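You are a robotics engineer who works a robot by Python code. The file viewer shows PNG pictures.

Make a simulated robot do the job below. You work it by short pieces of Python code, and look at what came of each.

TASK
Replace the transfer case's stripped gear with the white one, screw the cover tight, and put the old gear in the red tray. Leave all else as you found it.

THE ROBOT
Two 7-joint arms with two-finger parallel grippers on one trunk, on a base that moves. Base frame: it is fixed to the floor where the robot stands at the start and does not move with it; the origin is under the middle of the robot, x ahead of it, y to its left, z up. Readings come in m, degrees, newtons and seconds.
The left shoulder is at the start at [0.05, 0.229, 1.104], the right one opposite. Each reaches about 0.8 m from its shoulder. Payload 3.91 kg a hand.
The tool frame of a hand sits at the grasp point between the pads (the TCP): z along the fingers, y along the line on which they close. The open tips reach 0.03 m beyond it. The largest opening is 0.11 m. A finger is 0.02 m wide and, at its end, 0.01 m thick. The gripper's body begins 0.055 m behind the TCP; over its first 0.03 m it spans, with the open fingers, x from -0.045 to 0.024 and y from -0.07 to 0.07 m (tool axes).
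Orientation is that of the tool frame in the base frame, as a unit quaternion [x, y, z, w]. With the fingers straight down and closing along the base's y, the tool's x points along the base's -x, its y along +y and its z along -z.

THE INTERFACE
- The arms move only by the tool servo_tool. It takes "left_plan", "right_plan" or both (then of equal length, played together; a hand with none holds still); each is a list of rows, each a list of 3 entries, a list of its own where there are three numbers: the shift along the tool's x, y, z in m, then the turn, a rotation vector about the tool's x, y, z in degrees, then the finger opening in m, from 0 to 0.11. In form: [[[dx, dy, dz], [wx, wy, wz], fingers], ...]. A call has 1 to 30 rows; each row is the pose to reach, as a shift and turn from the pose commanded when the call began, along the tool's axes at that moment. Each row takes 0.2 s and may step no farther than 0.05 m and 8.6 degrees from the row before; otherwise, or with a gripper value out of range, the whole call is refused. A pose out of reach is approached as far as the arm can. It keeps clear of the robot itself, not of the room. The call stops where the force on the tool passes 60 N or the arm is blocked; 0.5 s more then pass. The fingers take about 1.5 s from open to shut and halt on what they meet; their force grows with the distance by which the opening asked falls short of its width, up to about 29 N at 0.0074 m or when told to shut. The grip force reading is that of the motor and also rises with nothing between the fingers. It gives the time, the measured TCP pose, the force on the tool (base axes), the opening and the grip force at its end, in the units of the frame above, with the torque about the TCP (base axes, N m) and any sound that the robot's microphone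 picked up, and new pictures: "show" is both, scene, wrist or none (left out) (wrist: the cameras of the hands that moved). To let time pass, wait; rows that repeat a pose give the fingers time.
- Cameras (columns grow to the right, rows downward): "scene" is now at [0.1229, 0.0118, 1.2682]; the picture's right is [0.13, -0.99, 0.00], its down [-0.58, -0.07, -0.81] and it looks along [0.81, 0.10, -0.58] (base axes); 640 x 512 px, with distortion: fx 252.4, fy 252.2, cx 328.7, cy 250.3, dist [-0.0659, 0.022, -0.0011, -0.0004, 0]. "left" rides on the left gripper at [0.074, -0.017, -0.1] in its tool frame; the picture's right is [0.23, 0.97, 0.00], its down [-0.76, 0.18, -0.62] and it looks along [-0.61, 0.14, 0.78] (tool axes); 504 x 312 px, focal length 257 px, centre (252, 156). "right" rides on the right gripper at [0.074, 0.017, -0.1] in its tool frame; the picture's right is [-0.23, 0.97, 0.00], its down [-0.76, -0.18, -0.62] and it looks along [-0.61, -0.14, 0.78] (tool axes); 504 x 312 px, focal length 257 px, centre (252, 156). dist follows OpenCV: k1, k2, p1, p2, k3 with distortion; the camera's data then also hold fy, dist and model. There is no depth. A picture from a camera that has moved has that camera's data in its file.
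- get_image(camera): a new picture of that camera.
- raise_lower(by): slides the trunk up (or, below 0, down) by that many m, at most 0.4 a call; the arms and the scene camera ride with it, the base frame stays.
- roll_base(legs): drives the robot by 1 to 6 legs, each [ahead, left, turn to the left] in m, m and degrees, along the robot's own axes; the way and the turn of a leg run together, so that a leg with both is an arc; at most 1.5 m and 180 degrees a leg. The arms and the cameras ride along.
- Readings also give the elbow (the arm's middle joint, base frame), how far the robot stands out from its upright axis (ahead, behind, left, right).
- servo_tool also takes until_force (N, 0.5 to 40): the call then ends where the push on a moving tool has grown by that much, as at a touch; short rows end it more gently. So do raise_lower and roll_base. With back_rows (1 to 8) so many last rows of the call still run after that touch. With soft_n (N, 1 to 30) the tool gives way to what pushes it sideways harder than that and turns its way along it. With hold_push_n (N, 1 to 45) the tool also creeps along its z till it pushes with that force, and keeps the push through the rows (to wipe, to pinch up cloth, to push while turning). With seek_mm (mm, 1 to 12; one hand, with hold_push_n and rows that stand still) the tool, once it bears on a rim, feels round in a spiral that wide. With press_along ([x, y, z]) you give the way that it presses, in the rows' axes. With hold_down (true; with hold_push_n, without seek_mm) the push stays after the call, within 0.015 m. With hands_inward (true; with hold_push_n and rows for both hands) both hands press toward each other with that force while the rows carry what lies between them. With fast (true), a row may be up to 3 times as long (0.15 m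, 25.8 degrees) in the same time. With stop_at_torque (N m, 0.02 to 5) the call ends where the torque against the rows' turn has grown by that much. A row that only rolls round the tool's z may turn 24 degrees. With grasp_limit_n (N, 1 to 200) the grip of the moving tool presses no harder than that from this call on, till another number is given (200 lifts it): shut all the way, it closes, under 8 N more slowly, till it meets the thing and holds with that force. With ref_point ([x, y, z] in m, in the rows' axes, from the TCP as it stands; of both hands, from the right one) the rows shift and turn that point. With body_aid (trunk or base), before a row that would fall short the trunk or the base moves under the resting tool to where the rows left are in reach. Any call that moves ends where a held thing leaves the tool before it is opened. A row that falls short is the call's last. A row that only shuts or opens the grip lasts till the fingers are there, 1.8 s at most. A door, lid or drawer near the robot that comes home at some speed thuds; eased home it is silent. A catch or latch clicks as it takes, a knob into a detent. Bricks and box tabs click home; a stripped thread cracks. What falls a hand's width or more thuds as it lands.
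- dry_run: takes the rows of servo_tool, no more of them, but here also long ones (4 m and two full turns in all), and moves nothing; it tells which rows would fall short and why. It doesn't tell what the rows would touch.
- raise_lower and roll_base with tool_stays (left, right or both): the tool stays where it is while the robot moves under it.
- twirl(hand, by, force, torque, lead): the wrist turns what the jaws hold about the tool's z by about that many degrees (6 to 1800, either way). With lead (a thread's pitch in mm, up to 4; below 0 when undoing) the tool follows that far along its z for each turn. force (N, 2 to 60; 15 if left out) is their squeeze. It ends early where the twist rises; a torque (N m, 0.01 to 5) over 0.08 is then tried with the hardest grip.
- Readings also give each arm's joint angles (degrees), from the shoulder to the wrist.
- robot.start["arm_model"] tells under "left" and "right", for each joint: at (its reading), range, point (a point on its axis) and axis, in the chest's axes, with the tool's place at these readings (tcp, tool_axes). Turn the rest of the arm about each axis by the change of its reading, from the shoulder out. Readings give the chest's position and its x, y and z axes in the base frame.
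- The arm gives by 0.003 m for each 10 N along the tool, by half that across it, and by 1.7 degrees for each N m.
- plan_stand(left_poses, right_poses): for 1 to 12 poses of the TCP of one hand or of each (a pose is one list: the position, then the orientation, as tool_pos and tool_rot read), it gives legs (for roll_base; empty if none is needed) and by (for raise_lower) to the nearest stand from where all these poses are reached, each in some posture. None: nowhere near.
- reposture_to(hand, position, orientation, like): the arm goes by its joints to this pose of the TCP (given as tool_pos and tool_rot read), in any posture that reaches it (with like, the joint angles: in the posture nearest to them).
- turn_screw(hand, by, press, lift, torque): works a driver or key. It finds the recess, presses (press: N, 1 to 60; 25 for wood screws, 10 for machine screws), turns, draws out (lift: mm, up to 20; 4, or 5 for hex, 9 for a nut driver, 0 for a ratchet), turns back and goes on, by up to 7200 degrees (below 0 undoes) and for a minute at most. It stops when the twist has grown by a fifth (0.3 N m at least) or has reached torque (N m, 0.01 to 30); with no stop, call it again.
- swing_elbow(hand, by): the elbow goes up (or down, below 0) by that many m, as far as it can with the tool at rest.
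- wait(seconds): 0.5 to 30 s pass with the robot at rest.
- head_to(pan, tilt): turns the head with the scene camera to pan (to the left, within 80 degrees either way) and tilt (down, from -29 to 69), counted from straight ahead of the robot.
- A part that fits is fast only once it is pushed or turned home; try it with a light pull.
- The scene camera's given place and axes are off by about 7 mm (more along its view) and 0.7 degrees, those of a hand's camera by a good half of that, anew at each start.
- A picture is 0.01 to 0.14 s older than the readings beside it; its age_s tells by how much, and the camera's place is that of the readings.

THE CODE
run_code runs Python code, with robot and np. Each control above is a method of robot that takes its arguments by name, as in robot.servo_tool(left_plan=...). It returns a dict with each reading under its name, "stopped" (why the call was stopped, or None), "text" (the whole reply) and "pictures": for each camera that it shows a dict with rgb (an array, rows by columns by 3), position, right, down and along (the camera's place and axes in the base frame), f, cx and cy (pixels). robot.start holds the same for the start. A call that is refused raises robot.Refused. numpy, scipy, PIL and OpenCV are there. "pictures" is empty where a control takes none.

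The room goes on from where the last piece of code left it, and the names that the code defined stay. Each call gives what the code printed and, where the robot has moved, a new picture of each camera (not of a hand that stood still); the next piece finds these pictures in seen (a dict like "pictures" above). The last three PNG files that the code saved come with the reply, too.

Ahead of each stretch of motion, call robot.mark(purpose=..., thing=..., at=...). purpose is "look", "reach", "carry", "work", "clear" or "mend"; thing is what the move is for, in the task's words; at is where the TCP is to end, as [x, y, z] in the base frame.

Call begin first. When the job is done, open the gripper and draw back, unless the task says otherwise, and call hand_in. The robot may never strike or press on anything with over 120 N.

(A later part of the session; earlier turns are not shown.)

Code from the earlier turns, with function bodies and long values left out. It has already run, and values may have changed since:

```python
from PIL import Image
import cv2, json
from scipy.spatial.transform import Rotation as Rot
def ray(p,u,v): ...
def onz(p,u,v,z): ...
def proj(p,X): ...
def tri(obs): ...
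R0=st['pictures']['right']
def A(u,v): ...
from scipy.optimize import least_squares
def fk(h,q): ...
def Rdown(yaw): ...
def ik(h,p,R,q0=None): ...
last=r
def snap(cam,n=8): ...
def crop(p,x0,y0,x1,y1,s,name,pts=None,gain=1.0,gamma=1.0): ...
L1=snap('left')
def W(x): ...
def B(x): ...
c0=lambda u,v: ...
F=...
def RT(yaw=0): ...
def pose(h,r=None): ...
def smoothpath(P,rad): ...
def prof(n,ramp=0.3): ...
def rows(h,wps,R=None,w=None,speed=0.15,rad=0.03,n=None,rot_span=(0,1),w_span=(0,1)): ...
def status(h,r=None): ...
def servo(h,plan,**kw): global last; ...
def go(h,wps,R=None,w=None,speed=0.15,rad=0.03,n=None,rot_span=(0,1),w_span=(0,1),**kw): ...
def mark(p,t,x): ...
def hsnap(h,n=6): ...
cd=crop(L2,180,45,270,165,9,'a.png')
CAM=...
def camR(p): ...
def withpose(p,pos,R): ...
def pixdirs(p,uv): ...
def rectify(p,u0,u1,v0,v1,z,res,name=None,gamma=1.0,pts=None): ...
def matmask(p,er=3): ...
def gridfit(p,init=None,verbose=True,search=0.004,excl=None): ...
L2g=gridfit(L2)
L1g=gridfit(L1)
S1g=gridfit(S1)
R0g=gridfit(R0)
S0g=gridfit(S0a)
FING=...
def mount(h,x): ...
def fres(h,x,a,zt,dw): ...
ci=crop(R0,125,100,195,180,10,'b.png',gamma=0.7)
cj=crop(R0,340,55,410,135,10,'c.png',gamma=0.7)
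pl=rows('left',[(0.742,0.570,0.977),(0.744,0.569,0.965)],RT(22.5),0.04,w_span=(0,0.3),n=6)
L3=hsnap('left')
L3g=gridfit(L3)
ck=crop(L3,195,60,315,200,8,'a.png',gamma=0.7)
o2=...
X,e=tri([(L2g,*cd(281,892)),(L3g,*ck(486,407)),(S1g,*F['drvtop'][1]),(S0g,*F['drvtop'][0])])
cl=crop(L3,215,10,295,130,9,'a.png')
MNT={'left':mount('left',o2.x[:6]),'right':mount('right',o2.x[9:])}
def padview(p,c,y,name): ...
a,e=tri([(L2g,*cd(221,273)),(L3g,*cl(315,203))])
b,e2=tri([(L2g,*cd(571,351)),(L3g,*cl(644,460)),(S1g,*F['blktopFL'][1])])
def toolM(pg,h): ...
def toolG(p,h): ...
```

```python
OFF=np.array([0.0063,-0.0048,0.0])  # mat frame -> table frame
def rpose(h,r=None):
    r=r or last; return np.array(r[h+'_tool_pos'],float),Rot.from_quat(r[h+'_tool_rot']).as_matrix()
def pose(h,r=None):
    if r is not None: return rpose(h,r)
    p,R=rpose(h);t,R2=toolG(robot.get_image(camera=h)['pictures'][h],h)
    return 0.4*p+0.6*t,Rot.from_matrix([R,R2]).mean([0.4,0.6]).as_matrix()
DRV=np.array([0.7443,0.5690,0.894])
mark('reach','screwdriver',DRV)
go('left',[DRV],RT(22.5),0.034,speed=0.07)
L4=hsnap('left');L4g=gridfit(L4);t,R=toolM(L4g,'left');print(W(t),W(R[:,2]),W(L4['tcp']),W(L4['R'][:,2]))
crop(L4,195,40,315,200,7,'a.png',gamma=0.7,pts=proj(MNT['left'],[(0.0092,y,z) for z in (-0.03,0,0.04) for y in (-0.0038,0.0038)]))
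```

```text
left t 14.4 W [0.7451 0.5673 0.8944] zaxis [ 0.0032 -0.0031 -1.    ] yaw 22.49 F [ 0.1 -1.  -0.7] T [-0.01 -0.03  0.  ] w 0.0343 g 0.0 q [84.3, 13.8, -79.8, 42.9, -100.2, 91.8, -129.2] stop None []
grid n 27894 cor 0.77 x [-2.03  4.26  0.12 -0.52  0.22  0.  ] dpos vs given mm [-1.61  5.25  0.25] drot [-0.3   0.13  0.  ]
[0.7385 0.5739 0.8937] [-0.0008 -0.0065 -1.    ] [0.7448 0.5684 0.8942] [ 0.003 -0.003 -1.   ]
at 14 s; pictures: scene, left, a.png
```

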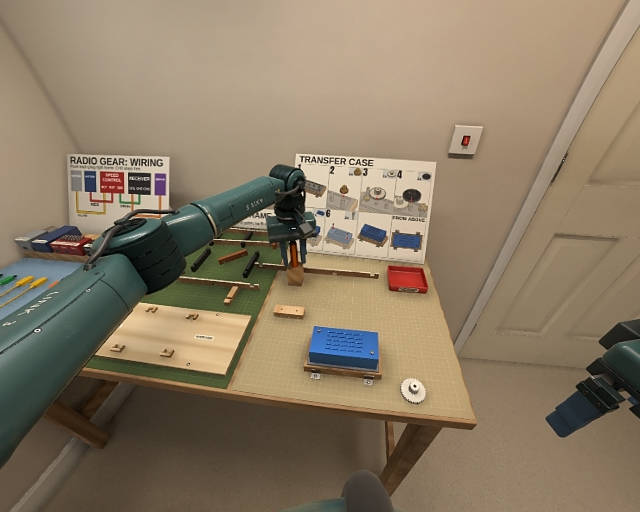

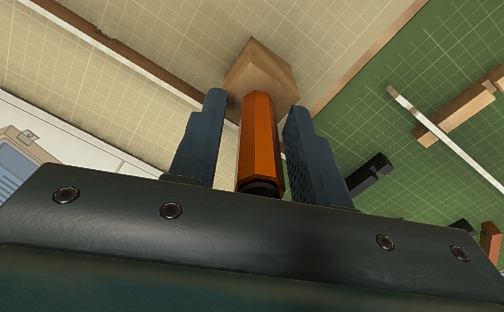

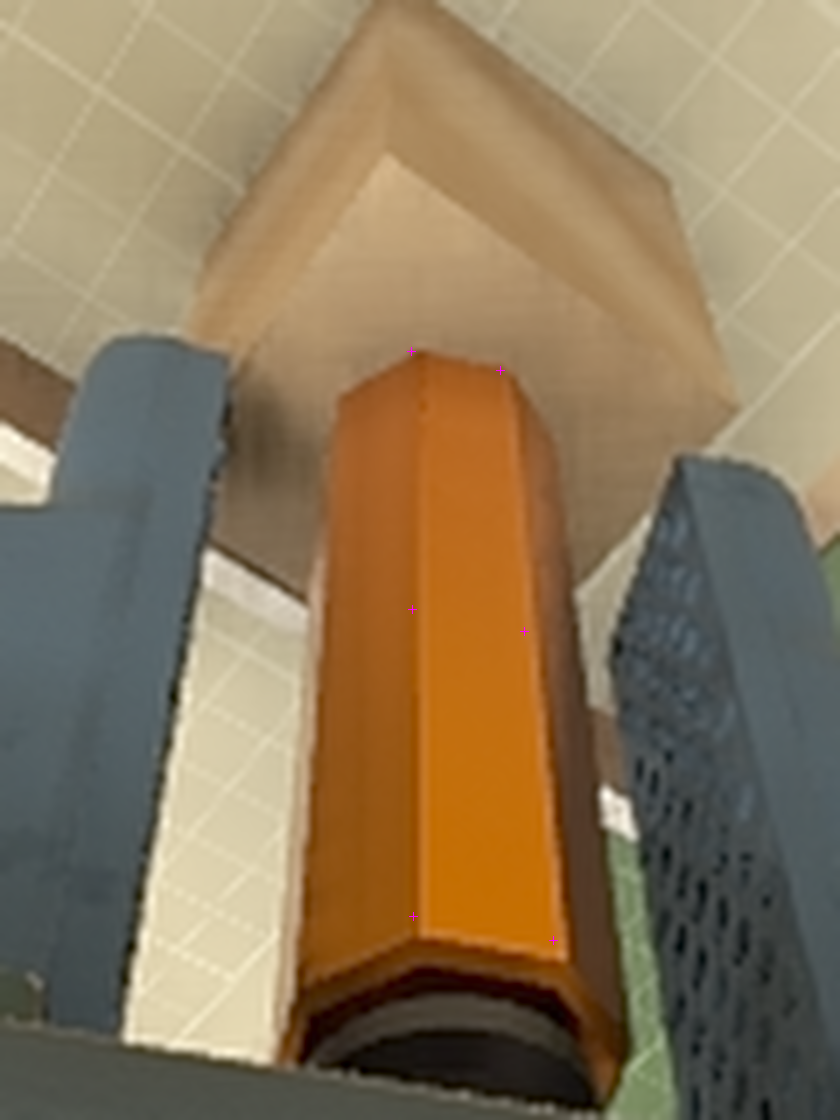

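```python
def grip(h,w,**kw): return servo(h,[[[0,0,0],[0,0,0],w]],**kw)
grip('left',0.0)
DRVPOSE=pose('left');print(W(DRVPOSE[0]))
for k,(a,b) in F.items():
    X,e=tri([(S0g,*a),(S1g,*b)]);print(k,W(X),e)
```

```text
left t 15.1 W [0.7449 0.5672 0.8944] zaxis [ 0.0032 -0.0031 -1.    ] yaw 22.49 F [-0.7 -0.1 -0.5] T [-0.02 -0.01  0.  ] w 0.0177 g 29.0 q [84.3, 13.9, -79.8, 43.0, -100.2, 91.8, -129.1] stop None []
[0.7446 0.5683 0.8941]
covFL [0.4949 0.491  0.8565] [0.0008, 0.0008]
covFR [0.4939 0.3656 0.8563] [0.0, 0.0]
covBR [0.5496 0.3652 0.8596] [0.0001, 0.0001]
covBL [0.5502 0.491  0.8594] [0.0006, 0.0006]
scr1 [0.5404 0.4793 0.8609] [0.0002, 0.0002]
scr2 [0.5038 0.3771 0.8619] [0.0002, 0.0002]
baseFL [0.4868 0.5015 0.8178] [0.0003, 0.0003]
baseFR [0.4869 0.3543 0.8173] [0.0001, 0.0001]
drvtop [0.741  0.5743 0.9287] [0.0006, 0.0006]
blkfootFR [0.7153 0.5537 0.8049] [0.001, 0.001]
blkfootFL [0.7186 0.5913 0.8013] [0.0003, 0.0003]
blktopFL [0.72   0.5912 0.8527] [0.0008, 0.0008]
sblkFL [0.6123 0.5988 0.8134] [0.0005, 0.0005]
sblkBL [0.6333 0.5978 0.8156] [0.0007, 0.0007]
sblkBR [0.6338 0.5271 0.8167] [0.0006, 0.0006]
sblkFR [0.6123 0.5274 0.8142] [0.0006, 0.0006]
gearhole [0.4715 0.297  0.8196] [0.0003, 0.0003]
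br1 [0.48   0.4782 0.801 ] [0.0002, 0.0002]
br2 [0.4796 0.3777 0.801 ] [0.0007, 0.0007]
at 15 s; pictures: scene, left
```

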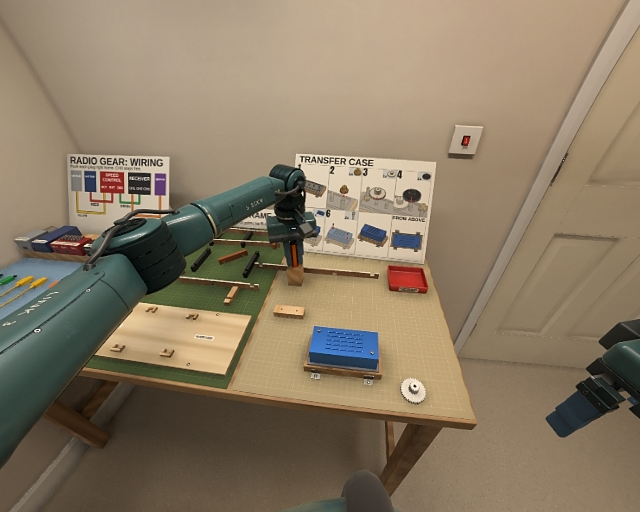

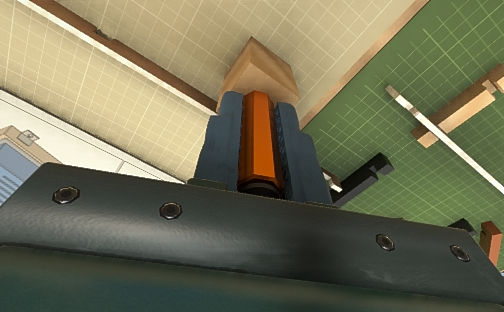

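```python
L5=hsnap('left');L5g=gridfit(L5)
SC1=np.array([0.5404,0.4793,0.861])+OFF;SC2=np.array([0.5038,0.3771,0.861])+OFF
p=W(DRVPOSE[0])
pl=rows('left',[(p[0],p[1],0.98),(SC1[0],SC1[1],0.972)],RT(22.5),0.0,speed=0.11,rad=0.02,rot_span=(0.3,1))
print(robot.dry_run(left_plan=pl)['text'])
mark('carry','screwdriver',(SC1[0],SC1[1],0.972))
servo('left',pl)
L6=hsnap('left');L6g=gridfit(L6);S2=snap('scene');S2g=gridfit(S2,init=S1g)
cm=crop(L6,215,10,315,110,10,'a.png',pts=proj(MNT['left'],[(0,0,z) for z in (0.07,0.08,0.09)]));cn=crop(S2,285,270,355,350,12,'b.png')
```

```text
grid n 28385 cor 0.78 x [-2.05  4.16  0.21 -0.52  0.2  -0.02] dpos vs given mm [-1.66  5.18  0.32] drot [-0.3   0.11 -0.01]
every row is in reach
left t 18.4 W [0.5479 0.4725 0.9728] zaxis [-0.0027  0.0075 -1.    ] yaw 22.95 F [0.3 0.3 0. ] T [-0.02  0.03  0.03] w 0.0177 g 28.7 q [91.2, 25.3, -81.2, 100.6, -87.2, 99.3, -81.5] stop None []
grid n 40631 cor 0.79 x [-3.24  3.53 -0.64 -0.35  0.02 -0.06] dpos vs given mm [-3.19  4.56 -0.61] drot [-0.2   0.01 -0.03]
grid n 12792 cor 0.46 x [ 0.06 -0.09  1.36  0.05  0.07  0.03] dpos vs given mm [-3.34  4.57  2.25] drot [-0.36 -0.18 -0.48]
at 18 s; pictures: scene, left, a.png, b.png
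```

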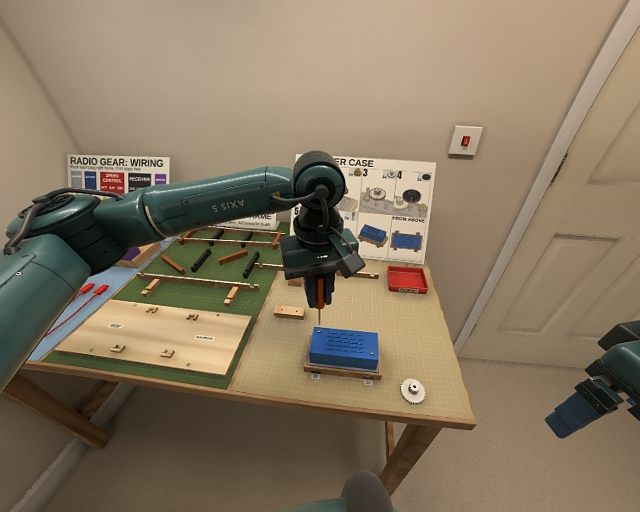

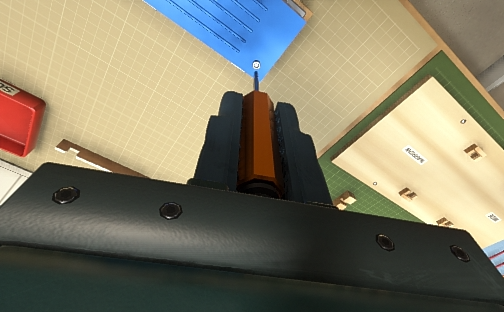

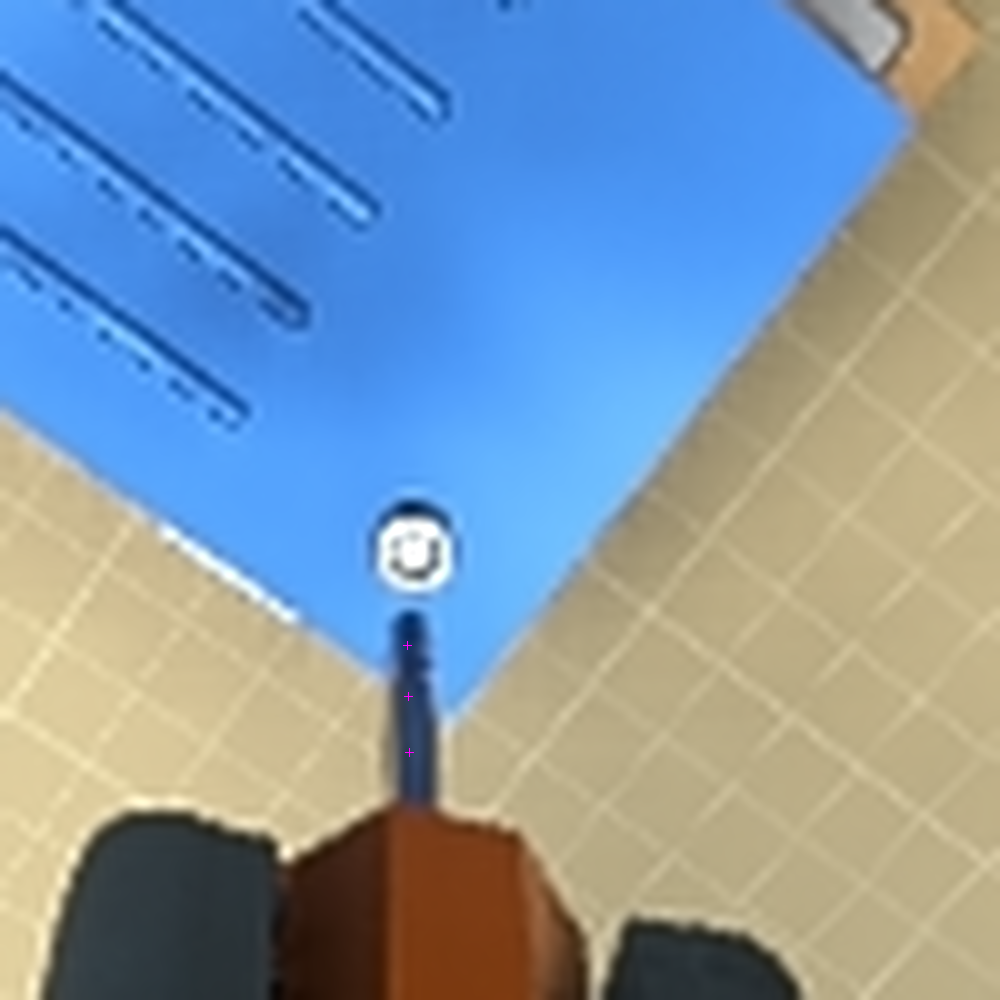

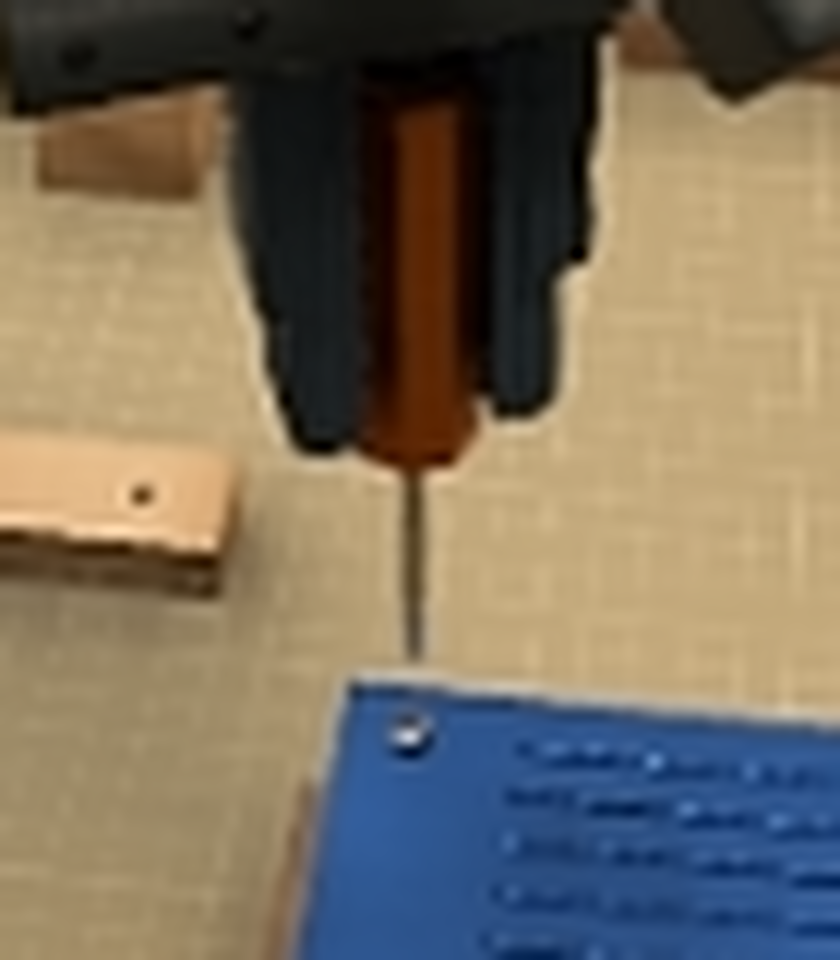

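```python
t,R=toolM(L6g,'left');print('tool M',W(t),W(R[:,2]),'given',W(L6['tcp']),W(L6['R'][:,2]))
tip,e=tri([(L6g,*cm(410,624)),(S2g,*cn(415,657))]);print('tip',W(tip),e,'in tool',R.T@(tip-t))
sc,e=tri([(L6g,*cm(413,553)),(S2g,*cn(409,732)),(S0g,*F['scr1'][0])]);print('screw',W(sc),e,R.T@(sc-t))
sc2,e=tri([(L6g,*cm(413,553)),(S2g,*cn(409,732))]);print('screw',W(sc2),e,R.T@(sc2-t))
c,e=tri([(L6g,*cm(445,728)),(S1g,*F['covBL'][1]),(S0g,*F['covBL'][0])]);print('covBL',W(c),e)
c,e=tri([(L6g,*cm(920,125)),(S1g,*F['covFL'][1]),(S0g,*F['covFL'][0])]);print('covFL',W(c),e)
for z in (0.085,0.09,0.095): print(onz(MNT['left'],*cm(410,624),z))
d=np.abs(L6['rgb'].mean(2)/L6['rgb'][100:180,245:270].mean()-L5['rgb'].mean(2)/L5['rgb'][100:180,245:270].mean())
crop(np.hstack([L5['rgb'][60:205,220:300],L6['rgb'][60:205,220:300]*1.5]),0,0,160,145,7,'a.png',gamma=0.7,pts=[(u-220+k,v-60) for k in (0,80) for u,v in proj(MNT['left'],[(0.0092,y,z) for z in (-0.03,0,0.04) for y in (-0.0038,0.0038)])])
```

```text
tool M [0.5406 0.4783 0.9719] [-0.0041  0.0042 -1.    ] given [0.548  0.4734 0.9729] [-0.0026  0.0066 -1.    ]
tip [0.5389 0.4779 0.8819] [0.0001, 0.0001] in tool [ 0.0016 -0.0002  0.09  ]
screw [0.5402 0.4794 0.8607] [0.0001, 0.0001, 0.0001] [-0.0002  0.0006  0.1112]
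screw [0.5401 0.4794 0.8609] [0.0001, 0.0001] [-0.0002  0.0007  0.1111]
covBL [0.5508 0.4912 0.859 ] [0.0003, 0.0005, 0.0008]
covFL [0.4935 0.4909 0.8579] [0.0014, 0.0003, 0.0016]
[ 0.0034 -0.0006  0.085 ]
[ 0.0016 -0.0001  0.09  ]
[-0.0002  0.0003  0.095 ]
at 18 s; pictures: a.png
```

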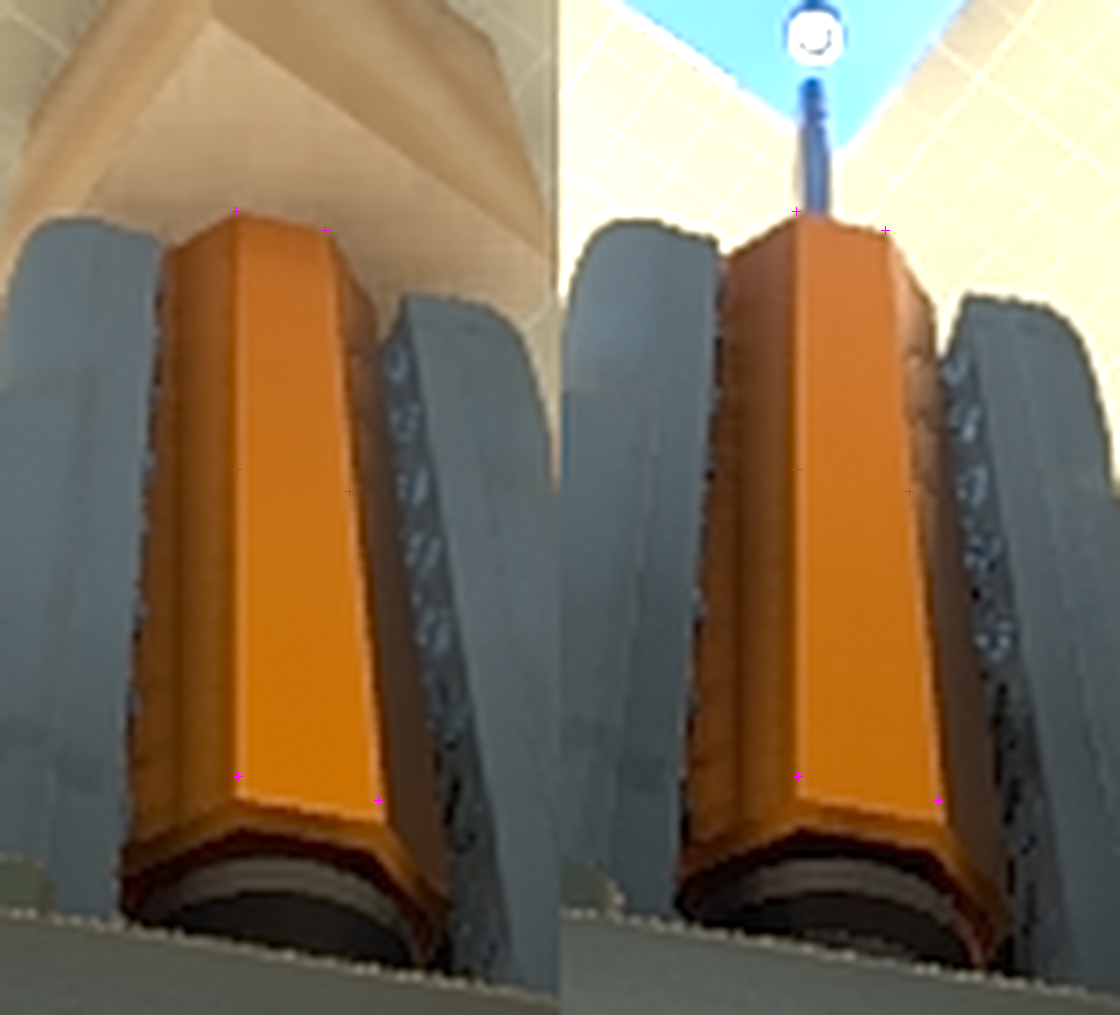

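```python
TIP=np.array([0.0012,0.0,0.091])
SC1M=np.array([0.5402,0.4794,0.861]);SC2M=np.array([0.5038,0.3771,0.861])
off=W(pose('left')[0])-W(t);print(off)
OFFC=np.array([0.0068,-0.0048,0.0005])
Rt=RT(22.5);tg=SC1M+OFFC+[0,0,0.005]-W(Rt@TIP);print(tg)
mark('reach','rear-left cover screw',tg)
go('left',[tg],Rt,0.0,speed=0.03)
L7=hsnap('left');L7g=gridfit(L7);S3=snap('scene');S3g=withpose(S3,S2g['position'],camR(S2g))
t,R=toolM(L7g,'left');print('tool M',W(t),W(R[:,2]),'given',W(L7['tcp']),W(L7['R'][:,2]),'tip',W(t+R@TIP))
cm=crop(L7,235,45,280,100,16,'a.png');cn=crop(S3,305,305,340,345,18,'b.png')
```

```text
[ 0.0074 -0.0049  0.0009]
[0.5481 0.4751 0.9575]
left t 19.2 W [0.5486 0.4752 0.9558] zaxis [-0.0012 -0.0026 -1.    ] yaw 22.37 F [-0.3  0.5 -0.7] T [ 0.01 -0.03 -0.01] w 0.0177 g 29.6 q [89.3, 26.1, -82.1, 101.6, -88.9, 97.5, -82.1] stop None []
grid n 42199 cor 0.79 x [-2.78  4.01  0.58 -0.46 -0.03 -0.24] dpos vs given mm [-2.87  5.5   0.55] drot [-0.26 -0.02 -0.14]
tool M [0.5406 0.4802 0.9558] [-0.0035 -0.0044 -1.    ] given [0.548  0.4752 0.9557] [-0.002  -0.0019 -1.    ] tip [0.5391 0.4794 0.8648]
at 19 s; pictures: scene, left, a.png, b.png
```

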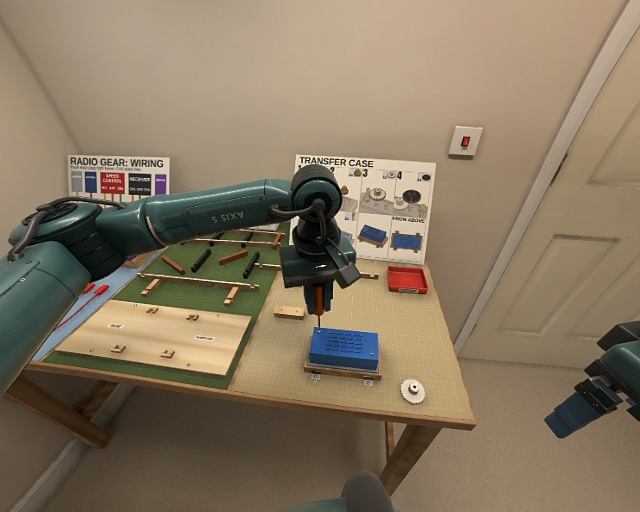

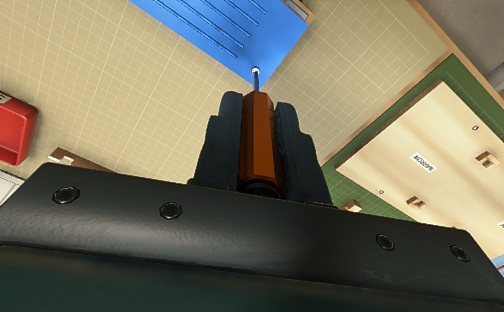

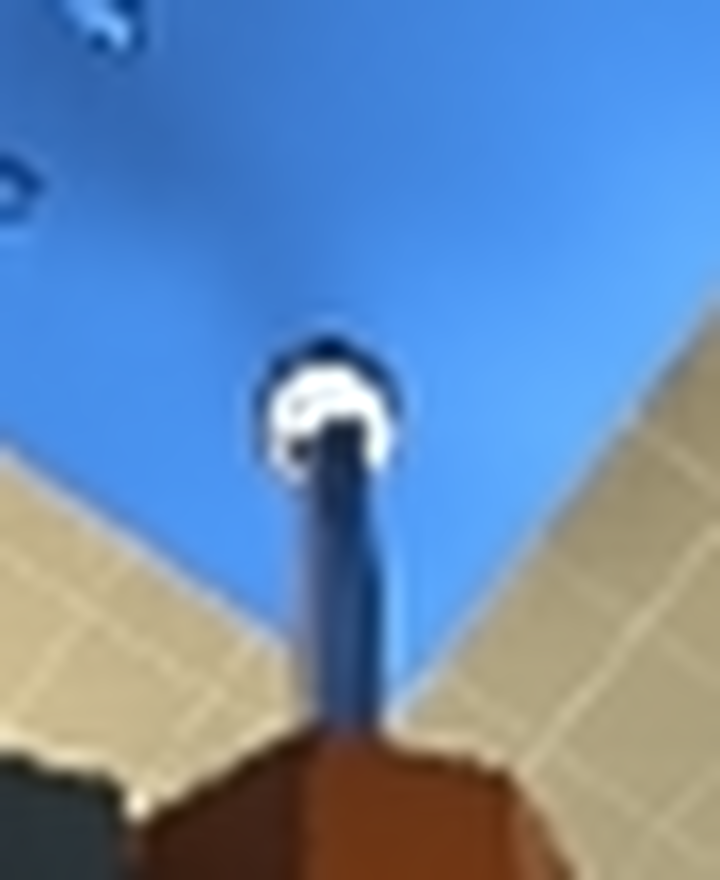

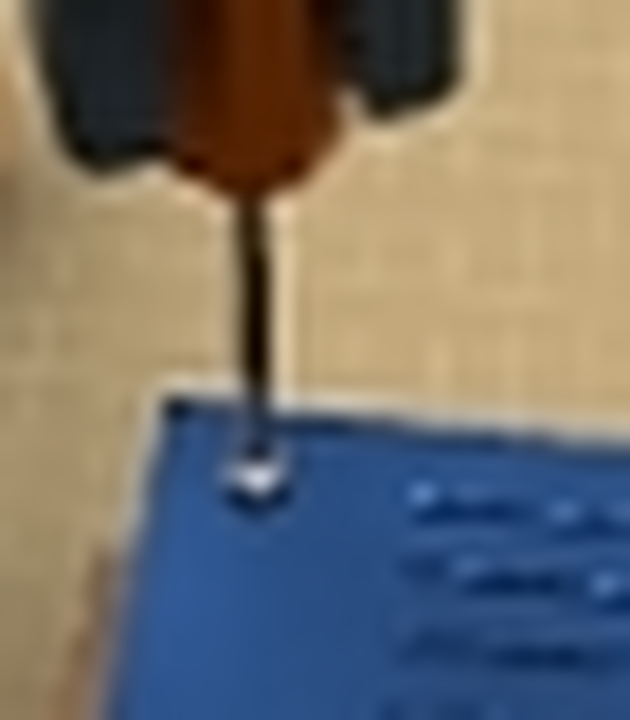

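```python
mark('work','rear-left cover screw',tg)
last=robot.turn_screw(hand='left',by=-2160,press=10,lift=5);print(last['text']);status('left')
def look(h='left'):
    P=hsnap(h);Pg=gridfit(P);S=snap('scene');Sg=gridfit(S,init=withpose(S,S['position']+S2g['position']-S2['position'],camR(S2g)@camR(S2).T@camR(S)),search=0.002)
    t,R=toolM(Pg,h);print('tool M',W(t),W(R[:,2]),'given',W(P['tcp']),W(P['R'][:,2]),'off',W(P['tcp']-t))
    return Pg,Sg,t,R
L8g,S4g,t,R=look();print('tip',W(t+R@TIP))
cm=crop(L8g,235,45,280,100,16,'a.png');cn=crop(S4g,305,305,340,345,18,'b.png')
```

```text
t: 78.4
left_tool_pos: [0.6627, 0.2936, 0.9591]
left_tool_rot: [0.922, 0.388, -0.001, 0.004]
left_wrist_force: [0.8, 0.0, -0.7]
left_torque: [0.04, -0.01, 0.0]
left_width: 0.0177
left_grasp_force: 28.8
left_joint angles: [83.1, 25.1, -74.0, 102.1, -93.7, 103.6, 138.4]
left_elbow: [0.6577, 0.5867, 1.0764]
right_tool_pos: [0.4158, -0.0076, 0.9748]
right_tool_rot: [-0.001, 1.0, -0.001, 0.002]
right_wrist_force: [0.5, -1.1, -0.2]
right_torque: [0.02, 0.01, -0.01]
right_width: 0.1099
right_grasp_force: 0.0
right_joint angles: [69.2, 81.5, -53.1, 139.5, -79.6, 102.7, -139.0]
right_elbow: [0.1859, -0.1835, 1.0974]
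trunk travel left (down, up): [-0.326, 0.177]
robot x, y, heading: [0.23, 0.3543, -17.0]
stands out: [0.49, 0.295, 0.405, 0.598]
chest position: [0.2333, 0.3575, 1.1051]
chest axes: [[0.9559, -0.2936, 0.0], [0.2936, 0.9559, 0.0], [0.0, 0.0, 1.0]]
head pan, tilt: [7.2, 35.6]
turned: -471.0
left t 78.4 W [0.5471 0.4755 0.9591] zaxis [ 0.0036 -0.0074 -1.    ] yaw -117.25 F [ 0.8  0.2 -0.7] T [0.04 0.   0.  ] w 0.0177 g 28.8 q [83.1, 25.1, -74.0, 102.1, -93.7, 103.6, 138.4] stop None []
grid n 40030 cor 0.70 x [ 0.15  1.56 -0.14  0.4   0.39 -0.07] dpos vs given mm [1.26 0.57 0.73] drot [ 0.23  0.23 -0.04]
grid n 12718 cor 0.46 x [ 0.14 -0.07  0.74  0.02  0.    0.  ] dpos vs given mm [-3.19  4.39  3.  ] drot [-0.35 -0.18 -0.48]
tool M [0.5492 0.4783 0.9585] [ 0.0039 -0.0025 -1.    ] given [0.5458 0.475  0.9586] [ 0.0049 -0.0067 -1.    ] off [-0.0033 -0.0034  0.0001]
tip [0.5501 0.4792 0.8675]
at 78 s; pictures: scene, left, a.png, b.png
```

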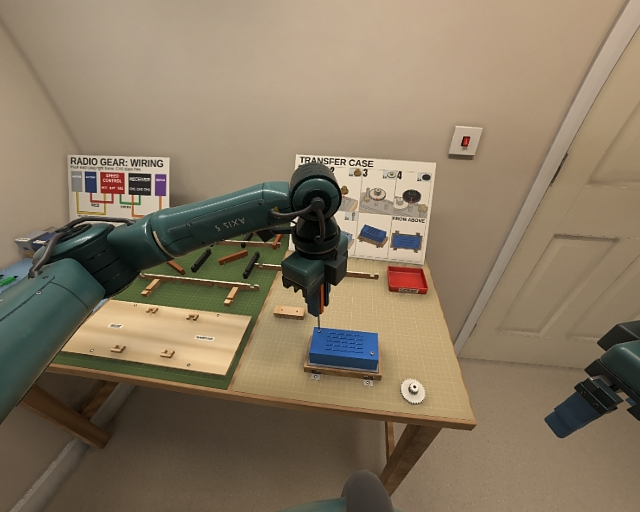

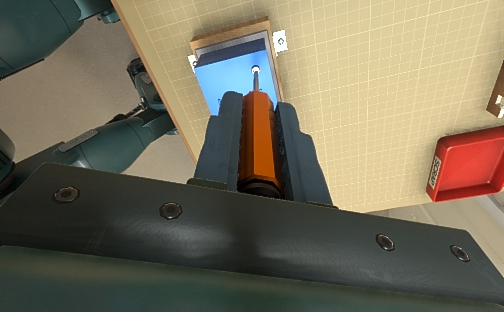

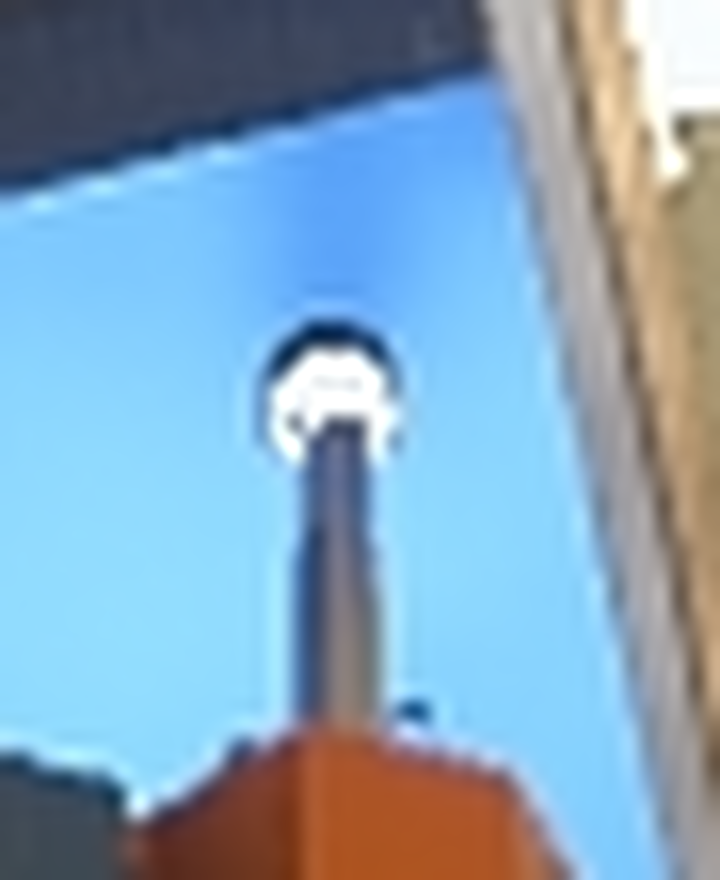

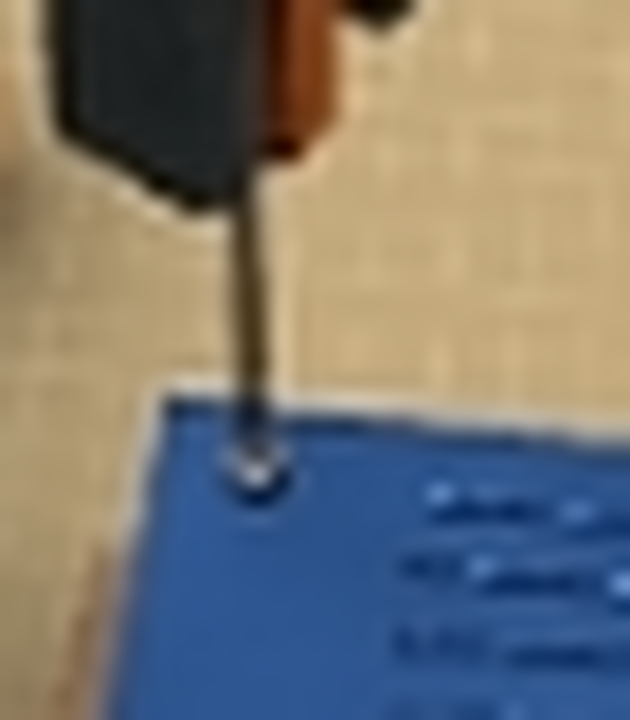

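```python
import time
OFFC=np.array([0.0069,-0.0044,0.0003])
def initM(P,h):
    t,R=toolG(P,h);t=t-B(OFFC);return withpose(P,t+R@MNT[h]['position'],R@camR(MNT[h]))
def look(h='left',scene=True):
    P=hsnap(h);Pg=gridfit(P,init=initM(P,h),search=0.0025,verbose=False);Sg=None
    if scene:
        S=snap('scene');Sg=gridfit(S,init=withpose(S,S['position']+S2g['position']-S2['position'],camR(S2g)@camR(S2).T@camR(S)),search=0.002,verbose=False)
    t,R=toolM(Pg,h);print('cor %.2f n %d'%(Pg['cor'],Pg['n']),'tool M',W(t),W(R[:,2]),'given',W(P['tcp']),W(P['R'][:,2]),'off',W(P['tcp']-t))
    return Pg,Sg,t,R
L8g=gridfit(L8g['given'],init=initM(L8g['given'],'left'))
print(W(onz(L8g,*cm(330,408),0.862)))
t0=time.time()
last=robot.turn_screw(hand='left',by=-1800,press=10,lift=5);print(last['text'].split('head pan')[1]);status('left');print(time.time()-t0)
L9g,S5g,t,R=look();print('tip',W(t+R@TIP))
cm=crop(L9g,235,45,280,100,16,'a.png');cn=crop(S5g,305,305,340,345,18,'b.png')
```

```text
grid n 38588 cor 0.73 x [ 0.75 -0.14  0.23  0.41  0.21 -0.04] dpos vs given mm [-8.66  0.5   0.9 ] drot [ 0.26  0.24 -0.04]
[0.5397 0.4787 0.862 ]
, tilt: [7.2, 35.6]
turned: -1001.0
stopped: the driver slides in the grip
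left t 127.9 W [0.5482 0.475  0.9517] zaxis [ 0.0121  0.0013 -0.9999] yaw 13.78 F [-1.2 -0.7 -1.3] T [-0.06  0.14 -0.03] w 0.0191 g 28.8 q [85.7, 25.8, -79.3, 102.2, -92.6, 99.4, -90.5] stop the driver slides in the grip []
40.49021053314209
cor 0.82 n 41305 tool M [0.5409 0.4801 0.9522] [ 0.0083 -0.0018 -1.    ] given [0.5475 0.4752 0.9517] [ 0.0123  0.0009 -0.9999] off [ 0.0066 -0.0049 -0.0005]
tip [0.5405 0.4797 0.8612]
at 128 s; pictures: scene, left, a.png, b.png
```

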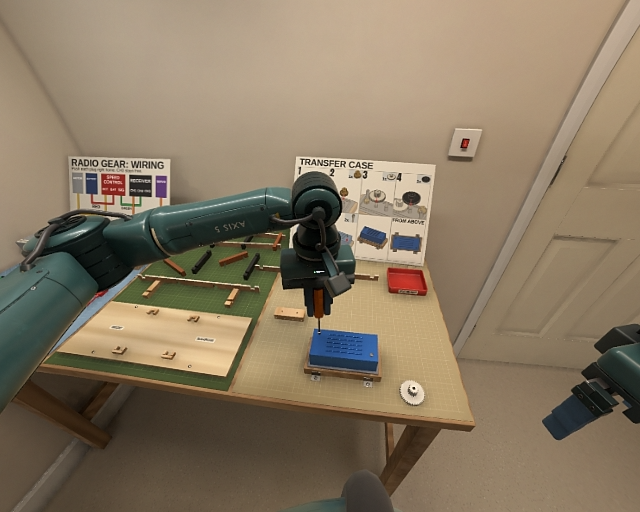

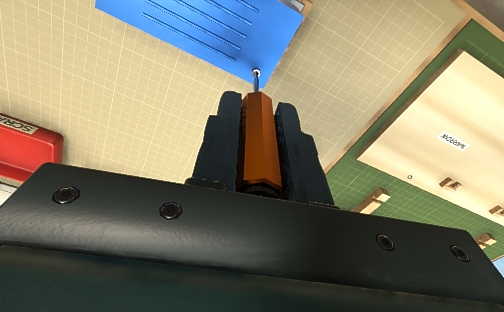

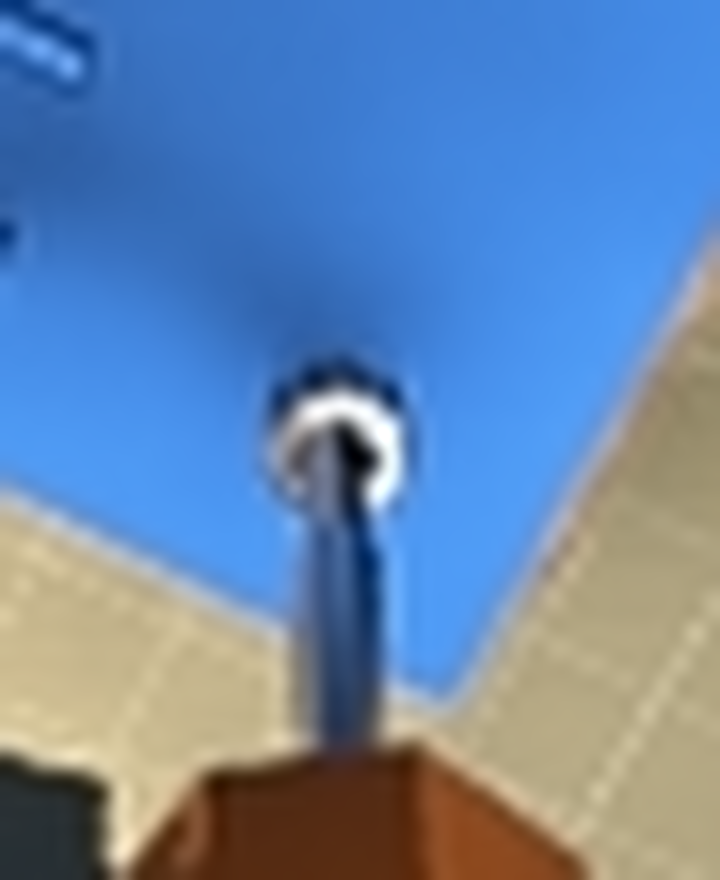

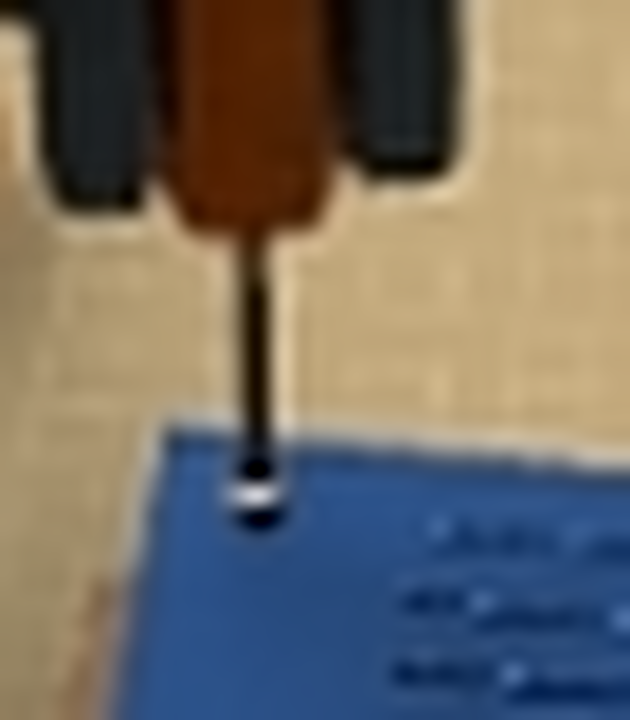

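```python
print(last['text'])
def online(p,uv,xy):
    o,d=ray(p,*uv);o=W(o);d=W(d);s=((np.array(xy[:2])-o[:2])@d[:2])/(d[:2]@d[:2]);return o+s*d
print(online(L7g,cm(328,424),SC1M),online(L8g,cm(331,408),SC1M),online(L9g,cm(338,452),SC1M))
crop(np.hstack([L7g['rgb'][55:205,220:300],L8g['rgb'][55:205,220:300],L9g['rgb'][55:205,220:300]]),0,0,240,150,6,'a.png',gamma=0.7)
crop(np.hstack([L7g['rgb'][60:85,243:268],L8g['rgb'][60:85,243:268],L9g['rgb'][60:85,243:268]]),0,0,75,25,18,'b.png')
```

```text
t: 127.9
left_tool_pos: [0.6636, 0.2928, 0.9517]
left_tool_rot: [0.029, 1.0, -0.001, 0.006]
left_wrist_force: [-1.3, -0.3, -1.3]
left_torque: [-0.02, 0.15, -0.03]
left_width: 0.0191
left_grasp_force: 28.8
left_joint angles: [85.7, 25.8, -79.3, 102.2, -92.6, 99.4, -90.5]
left_elbow: [0.6561, 0.5906, 1.0928]
right_tool_pos: [0.4156, -0.0077, 0.9747]
right_tool_rot: [-0.001, 1.0, -0.001, 0.002]
right_wrist_force: [-0.4, -0.1, -0.3]
right_torque: [0.0, 0.04, -0.04]
right_width: 0.1099
right_grasp_force: 0.1
right_joint angles: [68.4, 81.8, -53.7, 139.8, -80.7, 101.7, -139.2]
right_elbow: [0.1805, -0.1845, 1.1001]
trunk travel left (down, up): [-0.332, 0.171]
robot x, y, heading: [0.23, 0.3543, -17.0]
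stands out: [0.478, 0.295, 0.406, 0.598]
chest position: [0.2322, 0.3569, 1.1116]
chest axes: [[0.9559, -0.2936, 0.0001], [0.2936, 0.9559, 0.0], [-0.0001, 0.0, 1.0]]
head pan, tilt: [7.2, 35.6]
turned: -1001.0
stopped: the driver slides in the grip
[0.5401 0.4795 0.8604] [0.5399 0.4795 0.8642] [0.5401 0.4795 0.8639]
at 128 s; pictures: a.png, b.png
```

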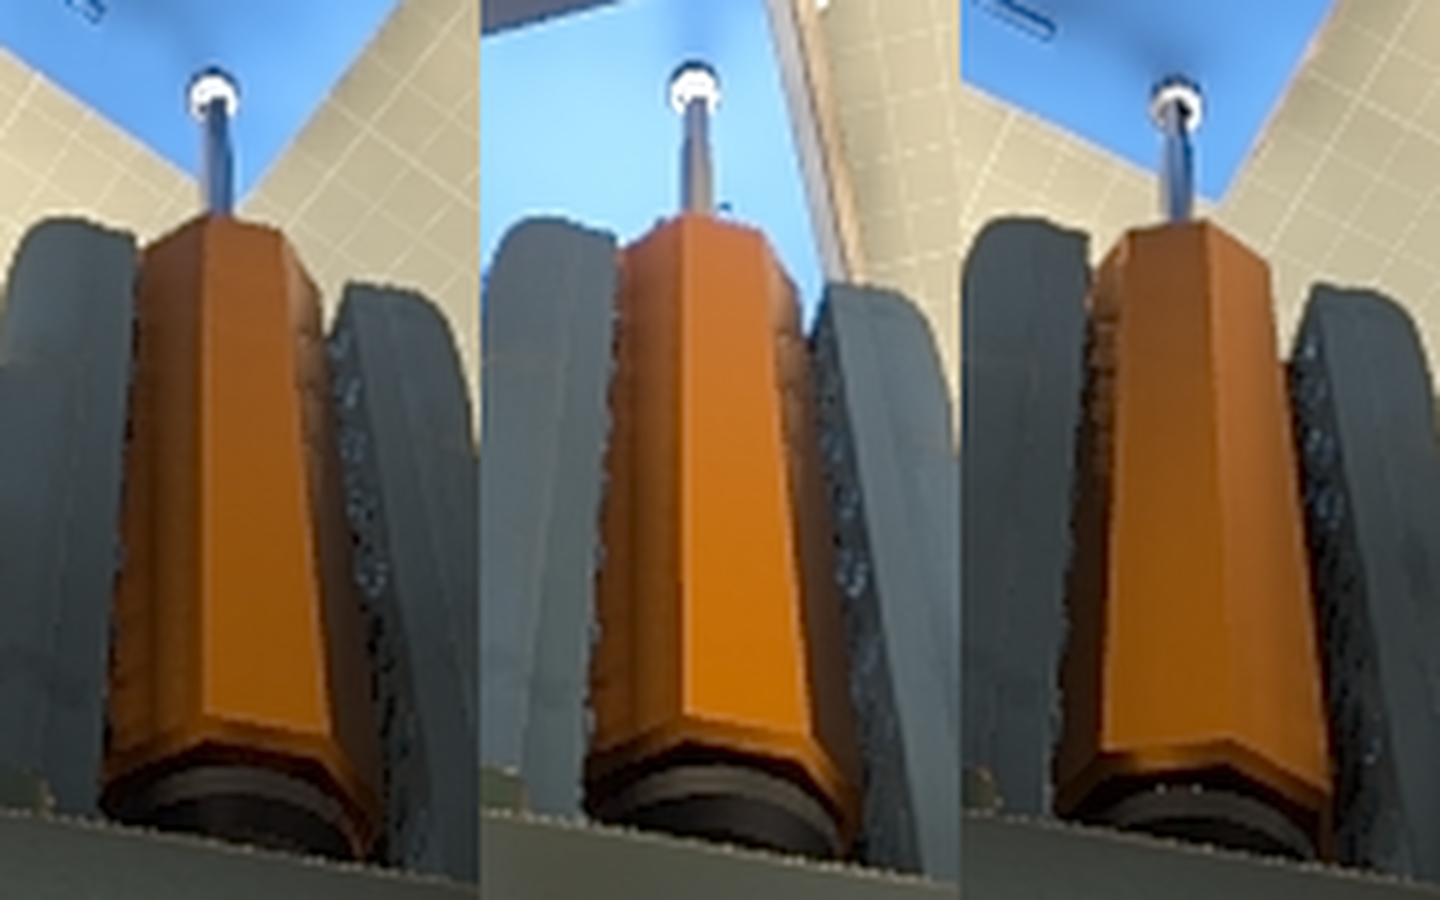

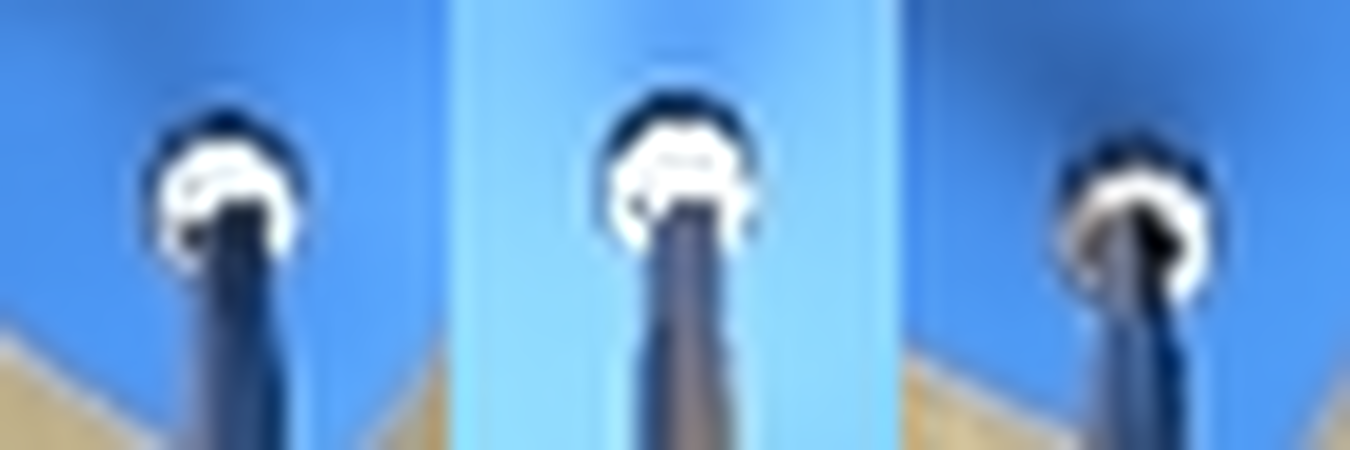

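```python
ims=[rectify(p,0.505,0.56,0.44,0.50,0.858,0.00012) for p in (L6g,L7g,L8g,L9g)]
ims=[np.clip(i,0,255).astype(np.uint8) for i in ims]
for i in ims: cv2.drawMarker(i,(int((0.5-0.4794)/0.00012),int((0.56-0.5402)/0.00012)),(255,0,255),cv2.MARKER_CROSS,11,1)
Image.fromarray(np.vstack([np.hstack(ims[:2]),np.hstack(ims[2:])])).save('a.png')
ims=[rectify(p,0.505,0.56,0.44,0.50,0.858,0.00012) for p in (S2g,S3g,S4g,S5g)]
ims=[np.clip(i*1.4,0,255).astype(np.uint8) for i in ims]
for i in ims: cv2.drawMarker(i,(int((0.5-0.4794)/0.00012),int((0.56-0.5402)/0.00012)),(255,0,255),cv2.MARKER_CROSS,11,1)
Image.fromarray(np.vstack([np.hstack(ims[:2]),np.hstack(ims[2:])])).save('b.png')
for p in (L6g,L7g,L8g,L9g,S5g): print(W(p['position']))
```

```text
[0.4836 0.4337 1.0722]
[0.483  0.437  1.0564]
[0.5547 0.5493 1.0588]
[0.4763 0.4458 1.052 ]
[0.237  0.4268 1.2793]
at 128 s; pictures: a.png, b.png
```

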